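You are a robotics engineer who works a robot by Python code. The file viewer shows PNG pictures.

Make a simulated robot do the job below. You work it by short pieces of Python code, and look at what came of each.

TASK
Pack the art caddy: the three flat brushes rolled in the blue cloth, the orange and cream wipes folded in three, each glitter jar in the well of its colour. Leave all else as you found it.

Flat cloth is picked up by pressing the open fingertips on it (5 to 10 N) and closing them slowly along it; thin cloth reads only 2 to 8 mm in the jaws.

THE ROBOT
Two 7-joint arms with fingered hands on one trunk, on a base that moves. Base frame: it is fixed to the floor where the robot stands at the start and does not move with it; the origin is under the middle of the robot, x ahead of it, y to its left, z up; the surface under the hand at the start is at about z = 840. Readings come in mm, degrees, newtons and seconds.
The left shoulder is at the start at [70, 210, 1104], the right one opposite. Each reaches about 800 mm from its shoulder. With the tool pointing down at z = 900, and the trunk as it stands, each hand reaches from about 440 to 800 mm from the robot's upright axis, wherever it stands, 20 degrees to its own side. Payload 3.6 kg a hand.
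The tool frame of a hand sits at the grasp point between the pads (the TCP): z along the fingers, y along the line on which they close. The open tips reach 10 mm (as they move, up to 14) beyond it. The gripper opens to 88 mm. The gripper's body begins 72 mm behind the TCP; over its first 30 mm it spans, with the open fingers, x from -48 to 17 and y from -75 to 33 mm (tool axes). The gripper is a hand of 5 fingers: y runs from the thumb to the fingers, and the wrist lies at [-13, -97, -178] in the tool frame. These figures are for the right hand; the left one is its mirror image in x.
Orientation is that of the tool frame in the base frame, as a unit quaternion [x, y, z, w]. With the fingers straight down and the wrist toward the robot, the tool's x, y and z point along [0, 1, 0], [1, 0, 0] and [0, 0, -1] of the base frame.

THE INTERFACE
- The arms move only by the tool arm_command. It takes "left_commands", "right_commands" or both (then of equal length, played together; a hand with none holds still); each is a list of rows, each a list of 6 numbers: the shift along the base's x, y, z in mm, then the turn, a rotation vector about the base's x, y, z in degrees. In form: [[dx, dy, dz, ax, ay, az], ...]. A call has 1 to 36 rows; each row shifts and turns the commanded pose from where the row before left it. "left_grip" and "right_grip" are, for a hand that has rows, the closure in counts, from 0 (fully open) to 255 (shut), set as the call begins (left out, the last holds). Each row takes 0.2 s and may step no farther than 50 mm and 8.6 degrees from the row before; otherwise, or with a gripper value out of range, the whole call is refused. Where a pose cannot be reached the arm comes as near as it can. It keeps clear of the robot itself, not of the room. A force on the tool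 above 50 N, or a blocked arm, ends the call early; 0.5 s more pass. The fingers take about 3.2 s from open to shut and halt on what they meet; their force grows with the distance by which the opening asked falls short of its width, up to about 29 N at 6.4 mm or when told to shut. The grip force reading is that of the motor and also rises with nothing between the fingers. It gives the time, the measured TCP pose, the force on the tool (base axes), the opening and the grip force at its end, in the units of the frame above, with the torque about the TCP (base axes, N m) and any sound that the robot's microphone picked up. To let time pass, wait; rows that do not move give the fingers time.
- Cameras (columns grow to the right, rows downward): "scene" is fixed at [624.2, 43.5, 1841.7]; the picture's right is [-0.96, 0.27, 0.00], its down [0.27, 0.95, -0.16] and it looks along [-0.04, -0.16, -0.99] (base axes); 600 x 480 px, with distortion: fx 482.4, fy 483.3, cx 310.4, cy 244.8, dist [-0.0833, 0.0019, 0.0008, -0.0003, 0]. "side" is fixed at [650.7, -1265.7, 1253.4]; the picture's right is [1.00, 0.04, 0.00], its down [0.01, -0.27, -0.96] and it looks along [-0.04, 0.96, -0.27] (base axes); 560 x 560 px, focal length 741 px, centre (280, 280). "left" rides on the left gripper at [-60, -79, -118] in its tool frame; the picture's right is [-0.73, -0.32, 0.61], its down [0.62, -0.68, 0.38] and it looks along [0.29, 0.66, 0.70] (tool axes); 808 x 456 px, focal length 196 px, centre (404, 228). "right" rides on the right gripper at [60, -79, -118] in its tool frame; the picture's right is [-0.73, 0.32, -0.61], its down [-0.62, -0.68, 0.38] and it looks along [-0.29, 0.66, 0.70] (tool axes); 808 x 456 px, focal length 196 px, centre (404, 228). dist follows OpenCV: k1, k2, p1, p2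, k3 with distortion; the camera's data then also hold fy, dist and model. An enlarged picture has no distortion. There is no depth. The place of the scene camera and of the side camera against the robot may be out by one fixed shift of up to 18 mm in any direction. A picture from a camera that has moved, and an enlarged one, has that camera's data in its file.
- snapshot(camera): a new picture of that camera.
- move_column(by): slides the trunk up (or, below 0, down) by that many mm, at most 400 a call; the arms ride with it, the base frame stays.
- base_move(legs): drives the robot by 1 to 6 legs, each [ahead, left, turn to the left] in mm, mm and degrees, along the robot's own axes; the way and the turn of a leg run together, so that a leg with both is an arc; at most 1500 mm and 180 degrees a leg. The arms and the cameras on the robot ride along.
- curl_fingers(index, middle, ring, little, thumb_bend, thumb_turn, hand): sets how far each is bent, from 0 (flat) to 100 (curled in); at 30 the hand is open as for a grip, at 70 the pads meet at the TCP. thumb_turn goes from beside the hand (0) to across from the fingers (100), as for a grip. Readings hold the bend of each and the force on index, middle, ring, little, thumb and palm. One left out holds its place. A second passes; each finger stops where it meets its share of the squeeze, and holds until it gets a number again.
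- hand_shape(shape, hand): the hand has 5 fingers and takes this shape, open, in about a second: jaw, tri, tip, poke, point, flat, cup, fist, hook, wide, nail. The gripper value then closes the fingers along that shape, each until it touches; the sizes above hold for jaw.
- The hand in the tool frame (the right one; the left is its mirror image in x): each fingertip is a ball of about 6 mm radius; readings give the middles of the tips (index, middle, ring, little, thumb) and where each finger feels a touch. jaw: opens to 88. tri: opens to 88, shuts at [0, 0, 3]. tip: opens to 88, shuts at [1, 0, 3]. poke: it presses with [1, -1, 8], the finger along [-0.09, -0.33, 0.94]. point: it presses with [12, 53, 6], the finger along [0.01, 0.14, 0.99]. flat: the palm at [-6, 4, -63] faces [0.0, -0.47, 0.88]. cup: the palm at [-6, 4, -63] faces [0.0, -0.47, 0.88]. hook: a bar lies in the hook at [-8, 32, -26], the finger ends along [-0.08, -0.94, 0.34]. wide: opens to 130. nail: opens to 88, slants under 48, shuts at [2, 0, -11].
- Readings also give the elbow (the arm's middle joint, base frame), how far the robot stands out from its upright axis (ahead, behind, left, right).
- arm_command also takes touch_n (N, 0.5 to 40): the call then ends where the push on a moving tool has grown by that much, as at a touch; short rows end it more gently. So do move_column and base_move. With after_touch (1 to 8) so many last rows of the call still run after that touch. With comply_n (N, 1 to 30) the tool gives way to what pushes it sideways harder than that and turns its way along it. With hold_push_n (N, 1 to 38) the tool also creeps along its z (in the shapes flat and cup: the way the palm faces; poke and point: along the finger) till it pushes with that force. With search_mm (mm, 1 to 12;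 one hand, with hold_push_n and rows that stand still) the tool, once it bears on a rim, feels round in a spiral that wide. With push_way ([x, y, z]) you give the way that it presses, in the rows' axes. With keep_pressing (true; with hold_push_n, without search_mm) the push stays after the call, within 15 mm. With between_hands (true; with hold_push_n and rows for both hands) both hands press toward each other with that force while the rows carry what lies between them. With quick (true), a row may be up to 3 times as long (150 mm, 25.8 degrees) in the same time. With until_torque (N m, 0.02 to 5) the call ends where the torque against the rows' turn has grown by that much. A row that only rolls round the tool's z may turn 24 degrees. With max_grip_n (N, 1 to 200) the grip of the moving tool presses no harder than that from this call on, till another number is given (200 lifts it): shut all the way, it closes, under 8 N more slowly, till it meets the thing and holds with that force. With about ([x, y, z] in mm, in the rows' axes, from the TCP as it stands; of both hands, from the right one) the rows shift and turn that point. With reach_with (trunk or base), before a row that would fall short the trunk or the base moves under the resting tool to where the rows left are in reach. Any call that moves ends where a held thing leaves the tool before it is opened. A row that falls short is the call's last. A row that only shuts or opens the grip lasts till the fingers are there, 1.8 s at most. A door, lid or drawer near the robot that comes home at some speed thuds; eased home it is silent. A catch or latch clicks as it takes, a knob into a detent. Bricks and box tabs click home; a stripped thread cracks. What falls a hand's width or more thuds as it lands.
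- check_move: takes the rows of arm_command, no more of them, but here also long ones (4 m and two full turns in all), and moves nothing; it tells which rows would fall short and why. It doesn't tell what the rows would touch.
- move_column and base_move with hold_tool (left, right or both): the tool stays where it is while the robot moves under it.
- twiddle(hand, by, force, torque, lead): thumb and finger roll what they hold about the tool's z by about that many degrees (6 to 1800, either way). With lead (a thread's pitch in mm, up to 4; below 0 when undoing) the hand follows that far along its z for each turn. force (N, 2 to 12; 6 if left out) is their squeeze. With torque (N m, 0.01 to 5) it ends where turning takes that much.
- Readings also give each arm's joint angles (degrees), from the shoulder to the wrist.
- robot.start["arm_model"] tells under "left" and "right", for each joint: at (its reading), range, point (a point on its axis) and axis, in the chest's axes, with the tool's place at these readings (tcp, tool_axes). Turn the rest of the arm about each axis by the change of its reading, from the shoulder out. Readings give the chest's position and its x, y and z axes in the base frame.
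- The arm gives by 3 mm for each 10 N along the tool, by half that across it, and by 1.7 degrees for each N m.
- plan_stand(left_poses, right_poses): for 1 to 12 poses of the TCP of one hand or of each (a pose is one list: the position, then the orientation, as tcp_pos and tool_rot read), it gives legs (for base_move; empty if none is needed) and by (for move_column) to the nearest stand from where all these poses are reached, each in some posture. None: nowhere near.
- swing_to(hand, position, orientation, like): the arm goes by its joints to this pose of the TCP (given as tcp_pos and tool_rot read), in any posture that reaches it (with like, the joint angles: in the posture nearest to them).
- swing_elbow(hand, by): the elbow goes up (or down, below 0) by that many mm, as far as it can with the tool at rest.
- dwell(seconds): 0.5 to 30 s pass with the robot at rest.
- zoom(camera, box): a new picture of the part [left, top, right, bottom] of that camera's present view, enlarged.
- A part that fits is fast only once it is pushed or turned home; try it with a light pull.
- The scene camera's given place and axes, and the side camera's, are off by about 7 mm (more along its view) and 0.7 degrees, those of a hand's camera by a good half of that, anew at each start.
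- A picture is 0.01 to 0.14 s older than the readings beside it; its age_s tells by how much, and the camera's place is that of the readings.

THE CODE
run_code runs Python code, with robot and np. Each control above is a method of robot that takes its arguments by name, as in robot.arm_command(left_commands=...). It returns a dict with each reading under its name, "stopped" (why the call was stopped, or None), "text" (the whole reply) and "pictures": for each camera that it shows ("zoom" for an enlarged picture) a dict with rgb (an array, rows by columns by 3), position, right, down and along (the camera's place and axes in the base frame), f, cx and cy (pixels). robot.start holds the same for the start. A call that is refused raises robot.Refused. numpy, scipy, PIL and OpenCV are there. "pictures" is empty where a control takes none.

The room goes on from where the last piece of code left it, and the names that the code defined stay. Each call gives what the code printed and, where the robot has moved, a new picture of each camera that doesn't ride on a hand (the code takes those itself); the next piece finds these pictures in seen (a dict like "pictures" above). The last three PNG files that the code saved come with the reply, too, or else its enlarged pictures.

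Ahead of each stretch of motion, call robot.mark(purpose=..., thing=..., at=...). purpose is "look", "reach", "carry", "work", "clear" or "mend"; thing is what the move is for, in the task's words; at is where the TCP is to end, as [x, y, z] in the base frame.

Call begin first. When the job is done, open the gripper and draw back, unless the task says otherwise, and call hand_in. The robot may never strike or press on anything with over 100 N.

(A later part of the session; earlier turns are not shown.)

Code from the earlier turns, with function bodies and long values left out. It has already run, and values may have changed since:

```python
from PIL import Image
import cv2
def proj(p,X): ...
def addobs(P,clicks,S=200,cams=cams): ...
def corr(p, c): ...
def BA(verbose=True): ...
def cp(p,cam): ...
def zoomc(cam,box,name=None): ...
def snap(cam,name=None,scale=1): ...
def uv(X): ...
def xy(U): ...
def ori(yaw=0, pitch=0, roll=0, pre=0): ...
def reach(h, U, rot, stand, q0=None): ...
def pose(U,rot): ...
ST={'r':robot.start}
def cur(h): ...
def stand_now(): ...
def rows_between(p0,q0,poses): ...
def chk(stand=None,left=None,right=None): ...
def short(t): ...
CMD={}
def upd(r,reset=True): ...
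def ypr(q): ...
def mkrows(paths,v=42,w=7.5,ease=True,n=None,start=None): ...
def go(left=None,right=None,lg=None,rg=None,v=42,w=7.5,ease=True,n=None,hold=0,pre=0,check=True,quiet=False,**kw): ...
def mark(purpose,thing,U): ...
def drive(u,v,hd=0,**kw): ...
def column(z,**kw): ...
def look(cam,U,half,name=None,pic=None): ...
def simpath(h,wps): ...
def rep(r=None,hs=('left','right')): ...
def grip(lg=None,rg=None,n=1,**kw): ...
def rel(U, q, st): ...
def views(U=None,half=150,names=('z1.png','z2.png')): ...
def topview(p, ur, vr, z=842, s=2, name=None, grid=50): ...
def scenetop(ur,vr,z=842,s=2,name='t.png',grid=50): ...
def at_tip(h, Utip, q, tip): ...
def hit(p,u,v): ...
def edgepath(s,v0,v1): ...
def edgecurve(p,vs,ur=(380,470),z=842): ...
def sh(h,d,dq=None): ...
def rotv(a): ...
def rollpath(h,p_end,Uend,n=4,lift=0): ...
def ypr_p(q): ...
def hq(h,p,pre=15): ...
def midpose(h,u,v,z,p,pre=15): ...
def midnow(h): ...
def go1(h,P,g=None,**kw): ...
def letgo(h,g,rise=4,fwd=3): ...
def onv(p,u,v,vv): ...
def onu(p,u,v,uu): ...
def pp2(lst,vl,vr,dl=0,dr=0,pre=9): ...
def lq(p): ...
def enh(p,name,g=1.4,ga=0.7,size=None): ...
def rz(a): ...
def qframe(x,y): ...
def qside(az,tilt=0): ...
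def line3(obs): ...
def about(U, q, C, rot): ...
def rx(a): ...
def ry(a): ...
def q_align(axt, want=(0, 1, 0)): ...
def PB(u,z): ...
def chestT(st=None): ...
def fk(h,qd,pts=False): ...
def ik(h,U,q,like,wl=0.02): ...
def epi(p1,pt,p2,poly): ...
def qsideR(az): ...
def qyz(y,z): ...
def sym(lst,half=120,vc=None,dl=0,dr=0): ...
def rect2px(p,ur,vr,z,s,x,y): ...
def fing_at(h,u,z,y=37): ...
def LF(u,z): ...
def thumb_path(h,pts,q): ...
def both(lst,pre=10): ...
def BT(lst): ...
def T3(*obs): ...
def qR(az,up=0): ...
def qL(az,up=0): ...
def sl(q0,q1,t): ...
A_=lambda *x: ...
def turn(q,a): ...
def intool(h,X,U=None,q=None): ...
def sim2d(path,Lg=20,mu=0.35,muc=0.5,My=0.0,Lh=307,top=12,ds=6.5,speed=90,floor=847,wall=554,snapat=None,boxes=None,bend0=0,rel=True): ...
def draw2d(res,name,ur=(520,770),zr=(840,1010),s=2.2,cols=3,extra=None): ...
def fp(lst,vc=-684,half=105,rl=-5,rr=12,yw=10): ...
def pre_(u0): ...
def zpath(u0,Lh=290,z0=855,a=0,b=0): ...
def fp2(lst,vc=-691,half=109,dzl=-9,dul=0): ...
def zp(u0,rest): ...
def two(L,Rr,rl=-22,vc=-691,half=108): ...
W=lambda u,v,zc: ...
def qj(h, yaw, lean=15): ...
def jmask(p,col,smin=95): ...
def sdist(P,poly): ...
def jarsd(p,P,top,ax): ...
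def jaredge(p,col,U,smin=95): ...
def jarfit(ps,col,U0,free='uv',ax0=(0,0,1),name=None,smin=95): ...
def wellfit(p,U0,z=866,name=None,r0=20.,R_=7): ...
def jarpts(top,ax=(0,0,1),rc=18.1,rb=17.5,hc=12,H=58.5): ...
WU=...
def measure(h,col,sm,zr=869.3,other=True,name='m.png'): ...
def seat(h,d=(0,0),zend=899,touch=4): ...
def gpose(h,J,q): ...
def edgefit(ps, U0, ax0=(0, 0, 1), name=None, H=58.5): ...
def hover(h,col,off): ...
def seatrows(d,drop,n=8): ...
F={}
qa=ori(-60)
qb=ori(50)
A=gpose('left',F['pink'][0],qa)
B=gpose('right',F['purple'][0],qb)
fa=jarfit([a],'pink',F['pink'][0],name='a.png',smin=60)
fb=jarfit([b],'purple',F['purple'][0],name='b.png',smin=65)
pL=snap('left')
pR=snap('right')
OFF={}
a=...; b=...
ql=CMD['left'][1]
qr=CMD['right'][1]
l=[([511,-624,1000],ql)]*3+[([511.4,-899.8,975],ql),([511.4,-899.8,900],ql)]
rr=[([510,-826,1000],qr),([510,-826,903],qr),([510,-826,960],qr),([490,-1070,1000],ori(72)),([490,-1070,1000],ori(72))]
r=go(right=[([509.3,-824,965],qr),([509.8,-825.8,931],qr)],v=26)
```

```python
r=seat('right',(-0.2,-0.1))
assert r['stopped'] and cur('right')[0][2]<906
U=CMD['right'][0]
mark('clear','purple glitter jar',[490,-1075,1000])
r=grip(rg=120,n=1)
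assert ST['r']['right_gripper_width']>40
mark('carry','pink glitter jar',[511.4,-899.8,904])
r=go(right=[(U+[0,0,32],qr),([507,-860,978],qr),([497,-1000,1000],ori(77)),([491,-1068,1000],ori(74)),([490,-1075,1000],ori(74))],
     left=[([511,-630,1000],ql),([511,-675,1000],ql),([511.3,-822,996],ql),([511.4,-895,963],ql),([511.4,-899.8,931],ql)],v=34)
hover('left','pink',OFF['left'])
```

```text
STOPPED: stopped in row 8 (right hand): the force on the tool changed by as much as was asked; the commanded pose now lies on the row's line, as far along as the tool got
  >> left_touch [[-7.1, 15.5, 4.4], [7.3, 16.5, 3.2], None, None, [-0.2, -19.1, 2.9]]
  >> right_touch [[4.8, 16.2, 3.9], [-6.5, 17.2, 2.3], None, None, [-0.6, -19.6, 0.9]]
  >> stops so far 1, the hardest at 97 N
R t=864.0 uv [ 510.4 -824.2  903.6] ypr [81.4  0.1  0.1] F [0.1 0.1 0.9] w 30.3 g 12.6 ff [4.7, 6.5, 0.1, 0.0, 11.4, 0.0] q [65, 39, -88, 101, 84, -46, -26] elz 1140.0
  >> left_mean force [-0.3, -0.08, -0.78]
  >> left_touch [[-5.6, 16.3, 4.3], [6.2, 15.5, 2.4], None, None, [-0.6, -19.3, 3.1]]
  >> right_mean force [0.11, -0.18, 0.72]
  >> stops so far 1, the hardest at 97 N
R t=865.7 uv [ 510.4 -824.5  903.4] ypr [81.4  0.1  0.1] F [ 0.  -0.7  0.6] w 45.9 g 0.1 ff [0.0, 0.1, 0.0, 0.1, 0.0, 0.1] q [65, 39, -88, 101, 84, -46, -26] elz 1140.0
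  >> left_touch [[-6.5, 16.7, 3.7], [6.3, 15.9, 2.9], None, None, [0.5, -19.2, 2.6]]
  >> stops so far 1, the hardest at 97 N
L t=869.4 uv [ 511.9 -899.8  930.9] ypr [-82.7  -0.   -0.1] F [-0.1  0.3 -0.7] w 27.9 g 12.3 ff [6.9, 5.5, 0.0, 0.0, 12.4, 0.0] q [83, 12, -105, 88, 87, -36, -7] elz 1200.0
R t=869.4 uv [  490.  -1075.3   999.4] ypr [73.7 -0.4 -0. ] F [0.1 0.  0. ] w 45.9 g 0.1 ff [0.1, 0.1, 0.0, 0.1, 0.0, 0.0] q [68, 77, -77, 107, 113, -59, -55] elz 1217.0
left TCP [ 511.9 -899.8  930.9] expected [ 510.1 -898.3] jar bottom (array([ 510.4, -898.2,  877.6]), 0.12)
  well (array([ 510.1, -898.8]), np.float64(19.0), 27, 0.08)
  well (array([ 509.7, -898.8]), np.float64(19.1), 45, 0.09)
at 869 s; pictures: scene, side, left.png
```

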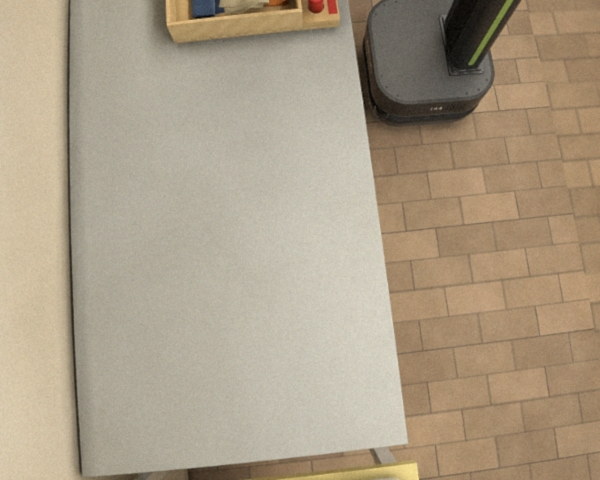

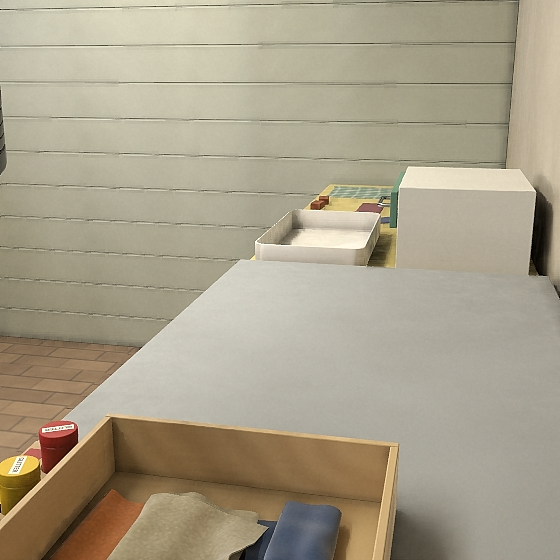

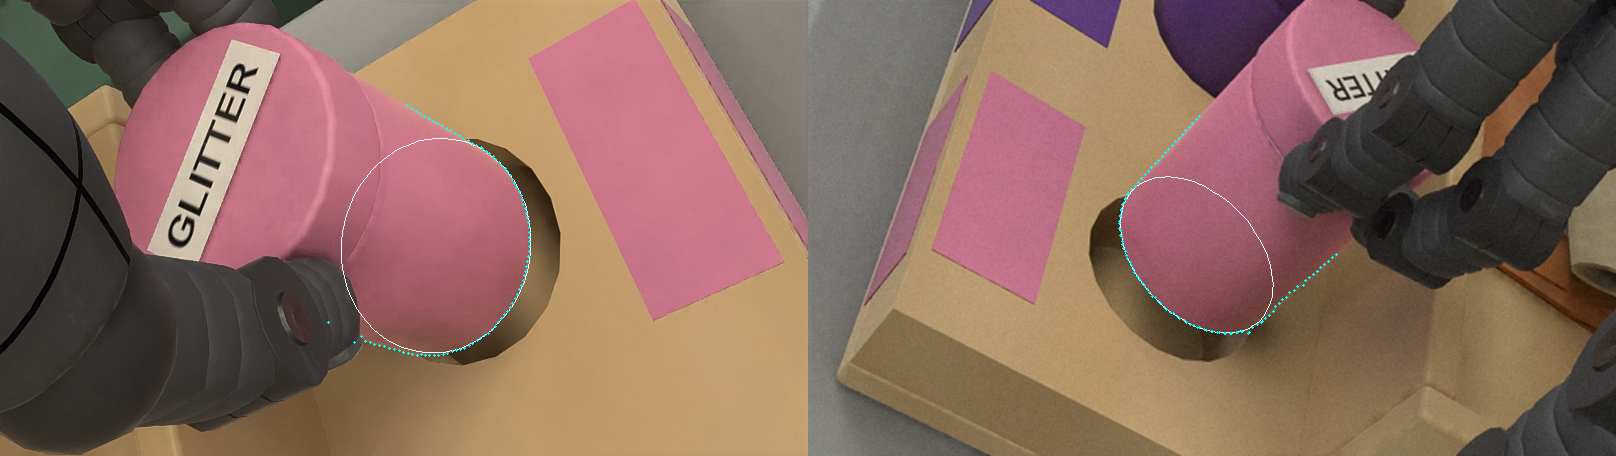

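```python
r=seat('left',(-0.6,-0.7))
assert r['stopped'] and cur('left')[0][2]<906
U=CMD['left'][0]; UR,qR_=CMD['right']
mark('clear','pink glitter jar',[440,-600,1080])
r=grip(lg=120,n=1)
assert ST['r']['left_gripper_width']>40
r=go(left=[(U+[0,0,35],ql),([505,-870,1000],ql),([465,-700,1065],ori(-76)),([440,-600,1080],ori(-70))],
     right=[(UR+[-1,0,8],qR_),([482,-1068,1030],ori(73)),([455,-1020,1070],ori(71)),([440,-980,1080],ori(70))],lg=0,rg=0,v=40)
pL=snap('left'); pR=snap('right')
a=look('left',[620,-730,860],210,name='a.png',pic=pL); b=look('right',[620,-730,860],190,name='b.png',pic=pR)
enh(pL,'l.png',1.1,0.9,1.6)
```

```text
STOPPED: stopped in row 8 (left hand): the force on the tool changed by as much as was asked; the commanded pose now lies on the row's line, as far along as the tool got
  >> left_touch [[-6.1, 16.6, 2.4], [6.1, 15.8, 2.6], None, None, [-0.6, -20.3, 2.3]]
  >> stops so far 1, the hardest at 97 N
L t=871.8 uv [ 511.8 -899.6  903.7] ypr [-82.7  -0.   -0.2] F [ 0.2  0.3 -0.1] w 28.2 g 12.3 ff [7.2, 5.7, 0.0, 0.0, 12.8, 0.0] q [79, 12, -106, 86, 86, -34, -8] elz 1182.0
  >> left_mean force [0.33, 0.51, -0.38]
  >> right_mean force [-0.05, -0.17, 0.22]
  >> stops so far 1, the hardest at 97 N
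L t=873.5 uv [ 511.1 -899.5  903.8] ypr [-82.7  -0.   -0.1] F [ 0.2  0.4 -0.6] w 47.3 g 0.1 ff [0.0, 0.0, 0.1, 0.0, 0.0, 0.0] q [79, 12, -106, 86, 86, -34, -8] elz 1182.0
  >> stops so far 1, the hardest at 97 N
L t=877.5 uv [ 439.  -600.  1079.4] ypr [-70.    0.   -0.1] F [ 0.2  0.5 -0.3] w 80.6 g 0.0 ff [0.0, 0.1, 0.0, 0.0, 0.1, 0.1] q [99, 76, -97, 131, 103, -54, -18] elz 1258.0
R t=877.5 uv [ 440.  -980.8 1079.2] ypr [69.9 -0.1 -0.1] F [ 0.2 -0.5  0.1] w 81.9 g 0.1 ff [0.1, 0.0, 0.0, 0.0, 0.1, 0.1] q [76, 76, -72, 129, 103, -60, -22] elz 1230.0
at 878 s; pictures: scene, side, a.png, b.png, l.png
```

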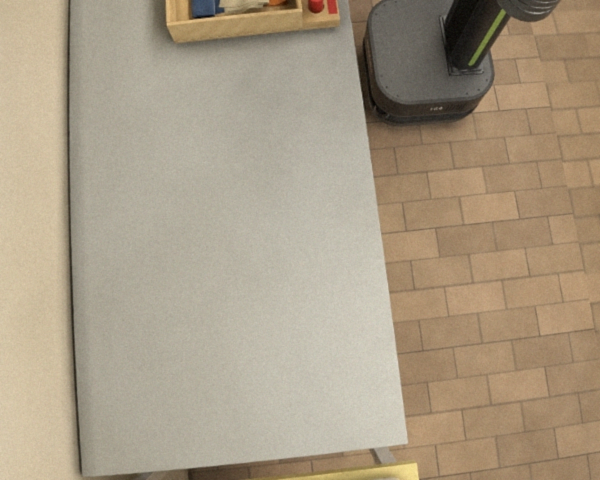

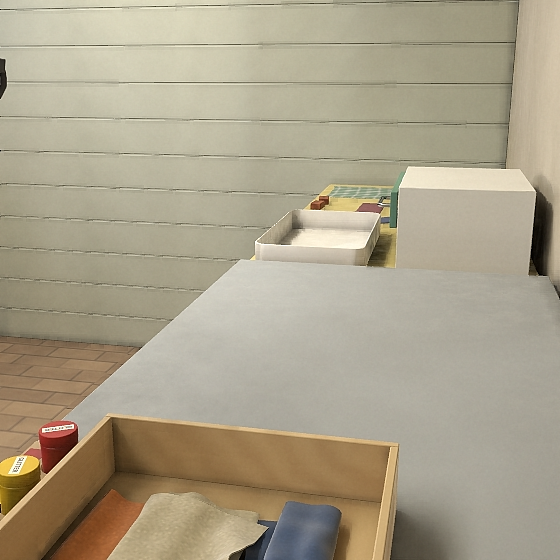

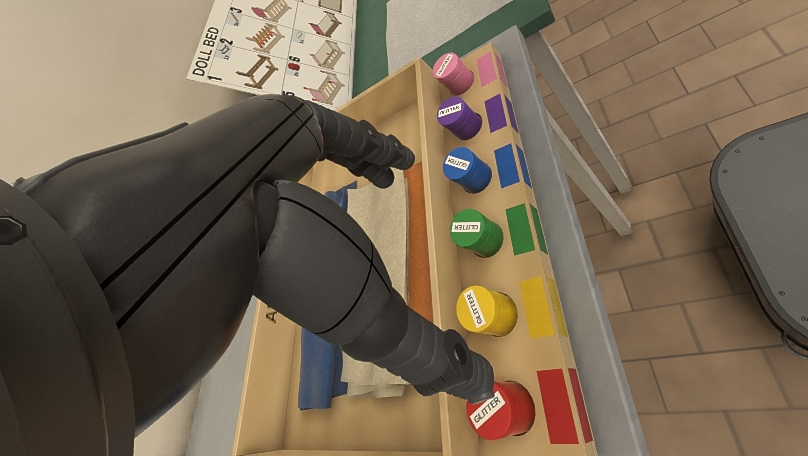

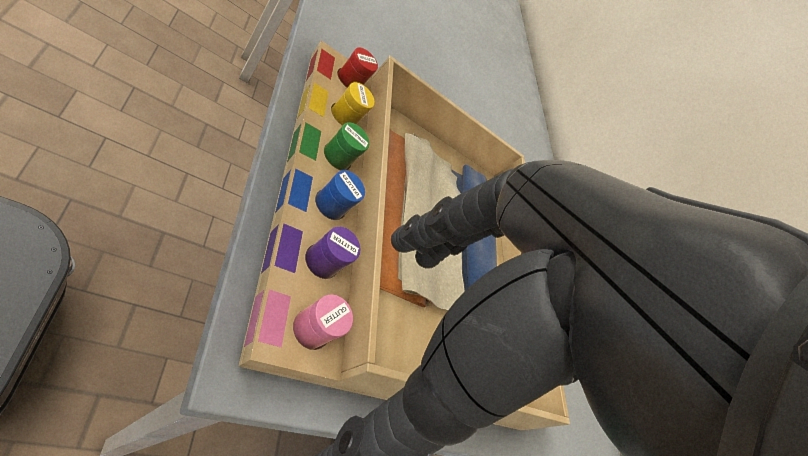

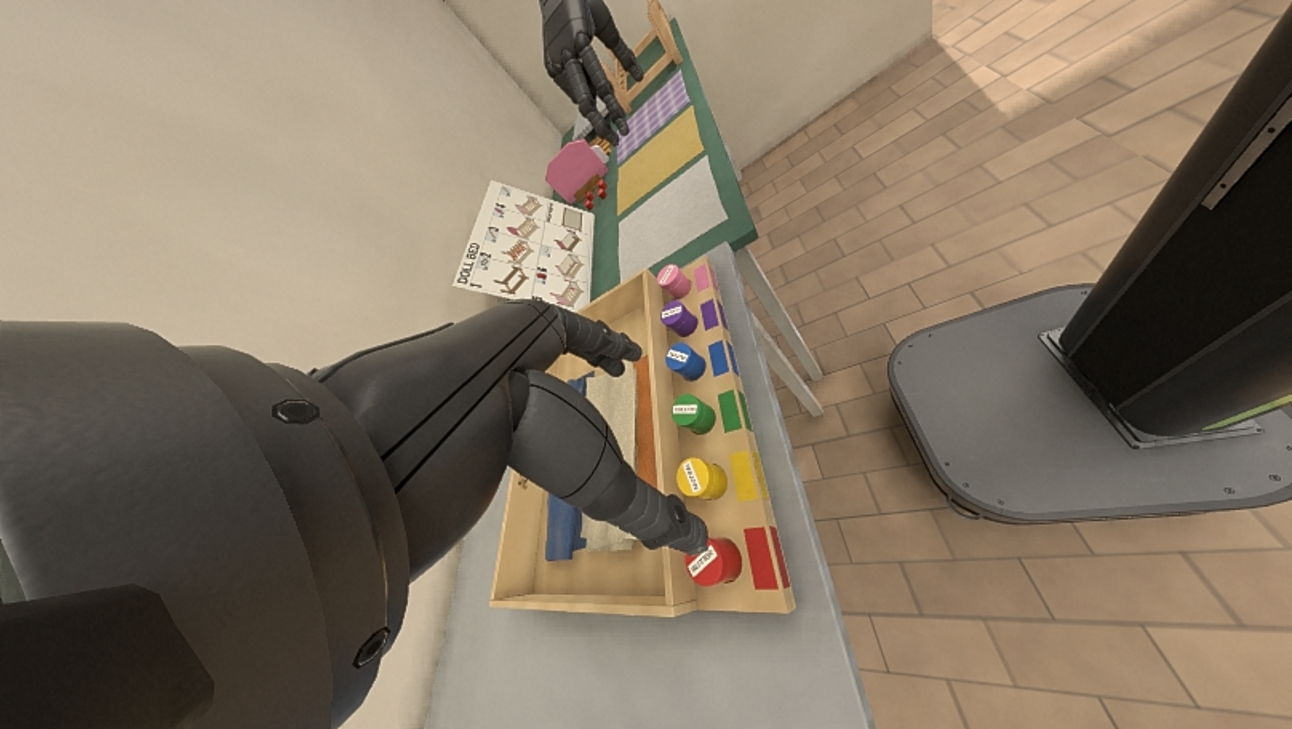

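```python
z=zoomc('side',[0,340,440,560],'z.png')
s0=robot.start['pictures']
Image.fromarray(np.vstack([np.hstack([cv2.resize(s0['scene']['rgb'],(700,560)),s0['side']['rgb']]),np.hstack([cv2.resize(seen['scene']['rgb'],(700,560)),seen['side']['rgb']])])).save('cmp.png')
for col in WU:
    top=np.r_[WU[col],908.5]; a=look('left',top-[0,0,15],45,pic=pL); b=look('right',top-[0,0,15],45,pic=pR)
    try:
        # cap label centre, seen from both hands
        ob=[]
        for p in(a,b):
            m=np.zeros(p['rgb'].shape[:2],np.uint8); cv2.fillConvexPoly(m,cv2.convexHull(proj(p,xy(jarpts(top,rc=19)[0])).T.astype(np.int32)),1)
            hsv=cv2.cvtColor(p['rgb'],cv2.COLOR_RGB2HSV); w=((hsv[...,1]<55)&(hsv[...,2]>150)&(m>0)).astype(np.uint8)
            ys,xs=np.nonzero(w); hu=cv2.convexHull(np.stack([xs,ys],1)); M=cv2.moments(hu); ob.append((p,M['m10']/M['m00'],M['m01']/M['m00']))
        print(col,WU[col],T3(*ob))
    except Exception as e: print(col,'fail',e)
```

```text
red [ 509.3 -539.6] (array([ 506.5, -540.2,  912.8]), array([1.7, 1.7]))
yellow [ 509.3 -611.3] (array([ 510.7, -611.1,  908.9]), array([0.1, 0.1]))
green [ 509.4 -682.9] (array([ 508.6, -683.5,  909.2]), array([0., 0.]))
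blue [ 509.5 -754.6] (array([ 505.9, -756.9,  911.1]), array([0.6, 0.6]))
purple [ 509.6 -826.3] (array([ 509.2, -825. ,  909.9]), array([0.5, 0.5]))
pink [ 509.7 -898. ] (array([ 509.6, -897.7,  909.3]), array([0.3, 0.3]))
at 883 s; pictures: z.png, cmp.png
```

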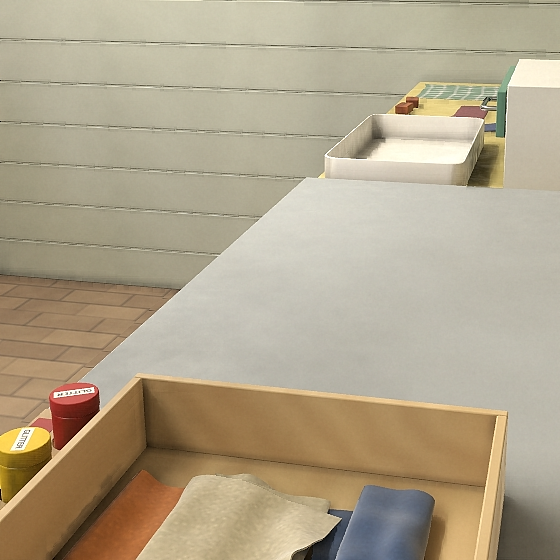

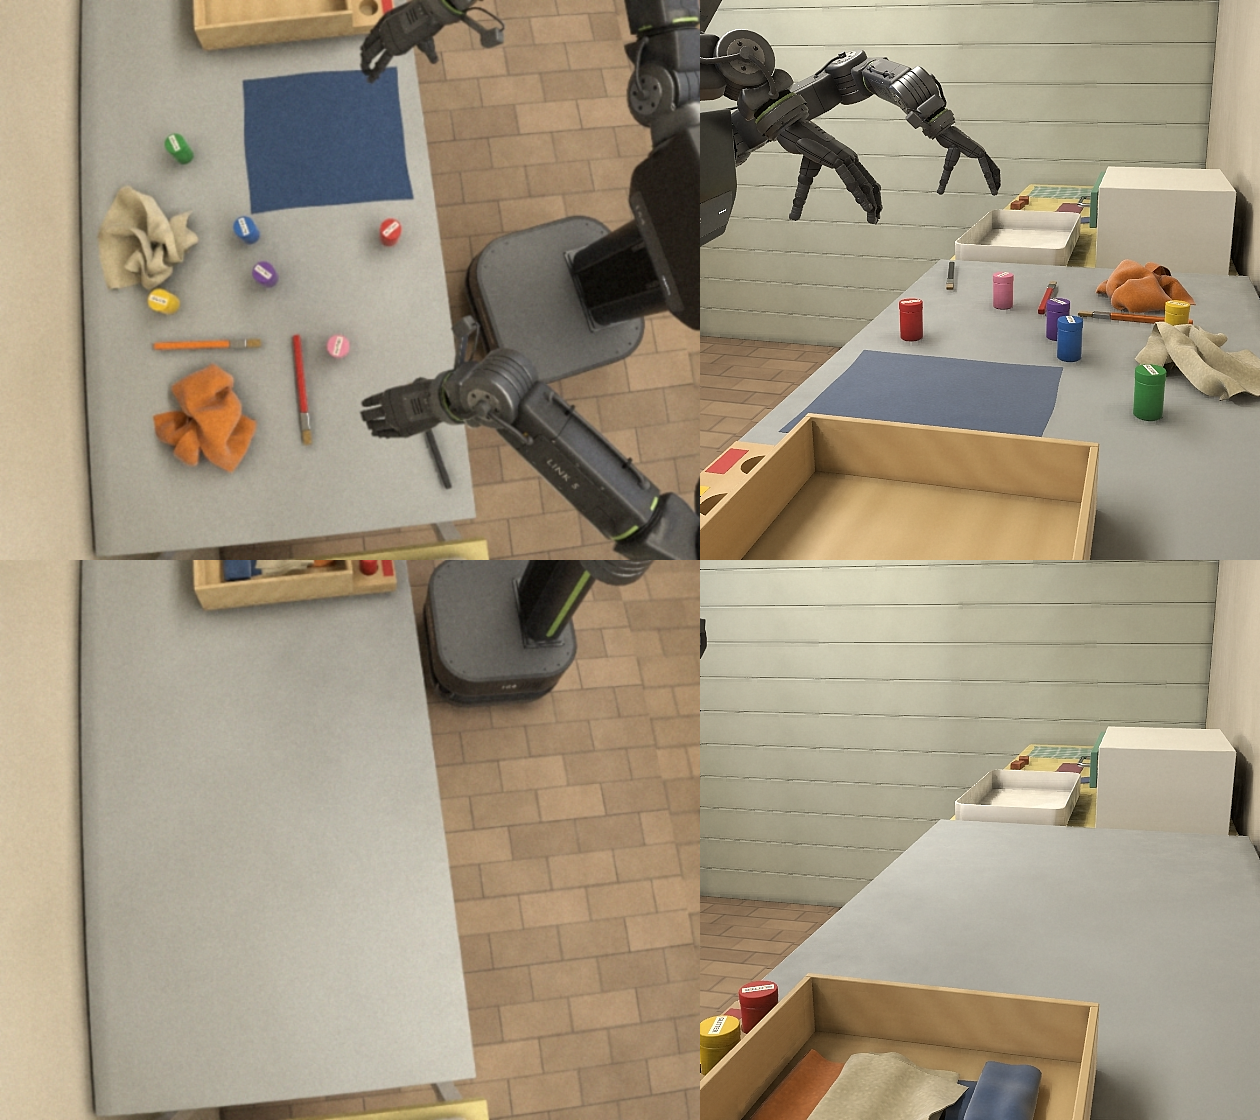

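Request:
hand_in()

```text
Handed in.
```

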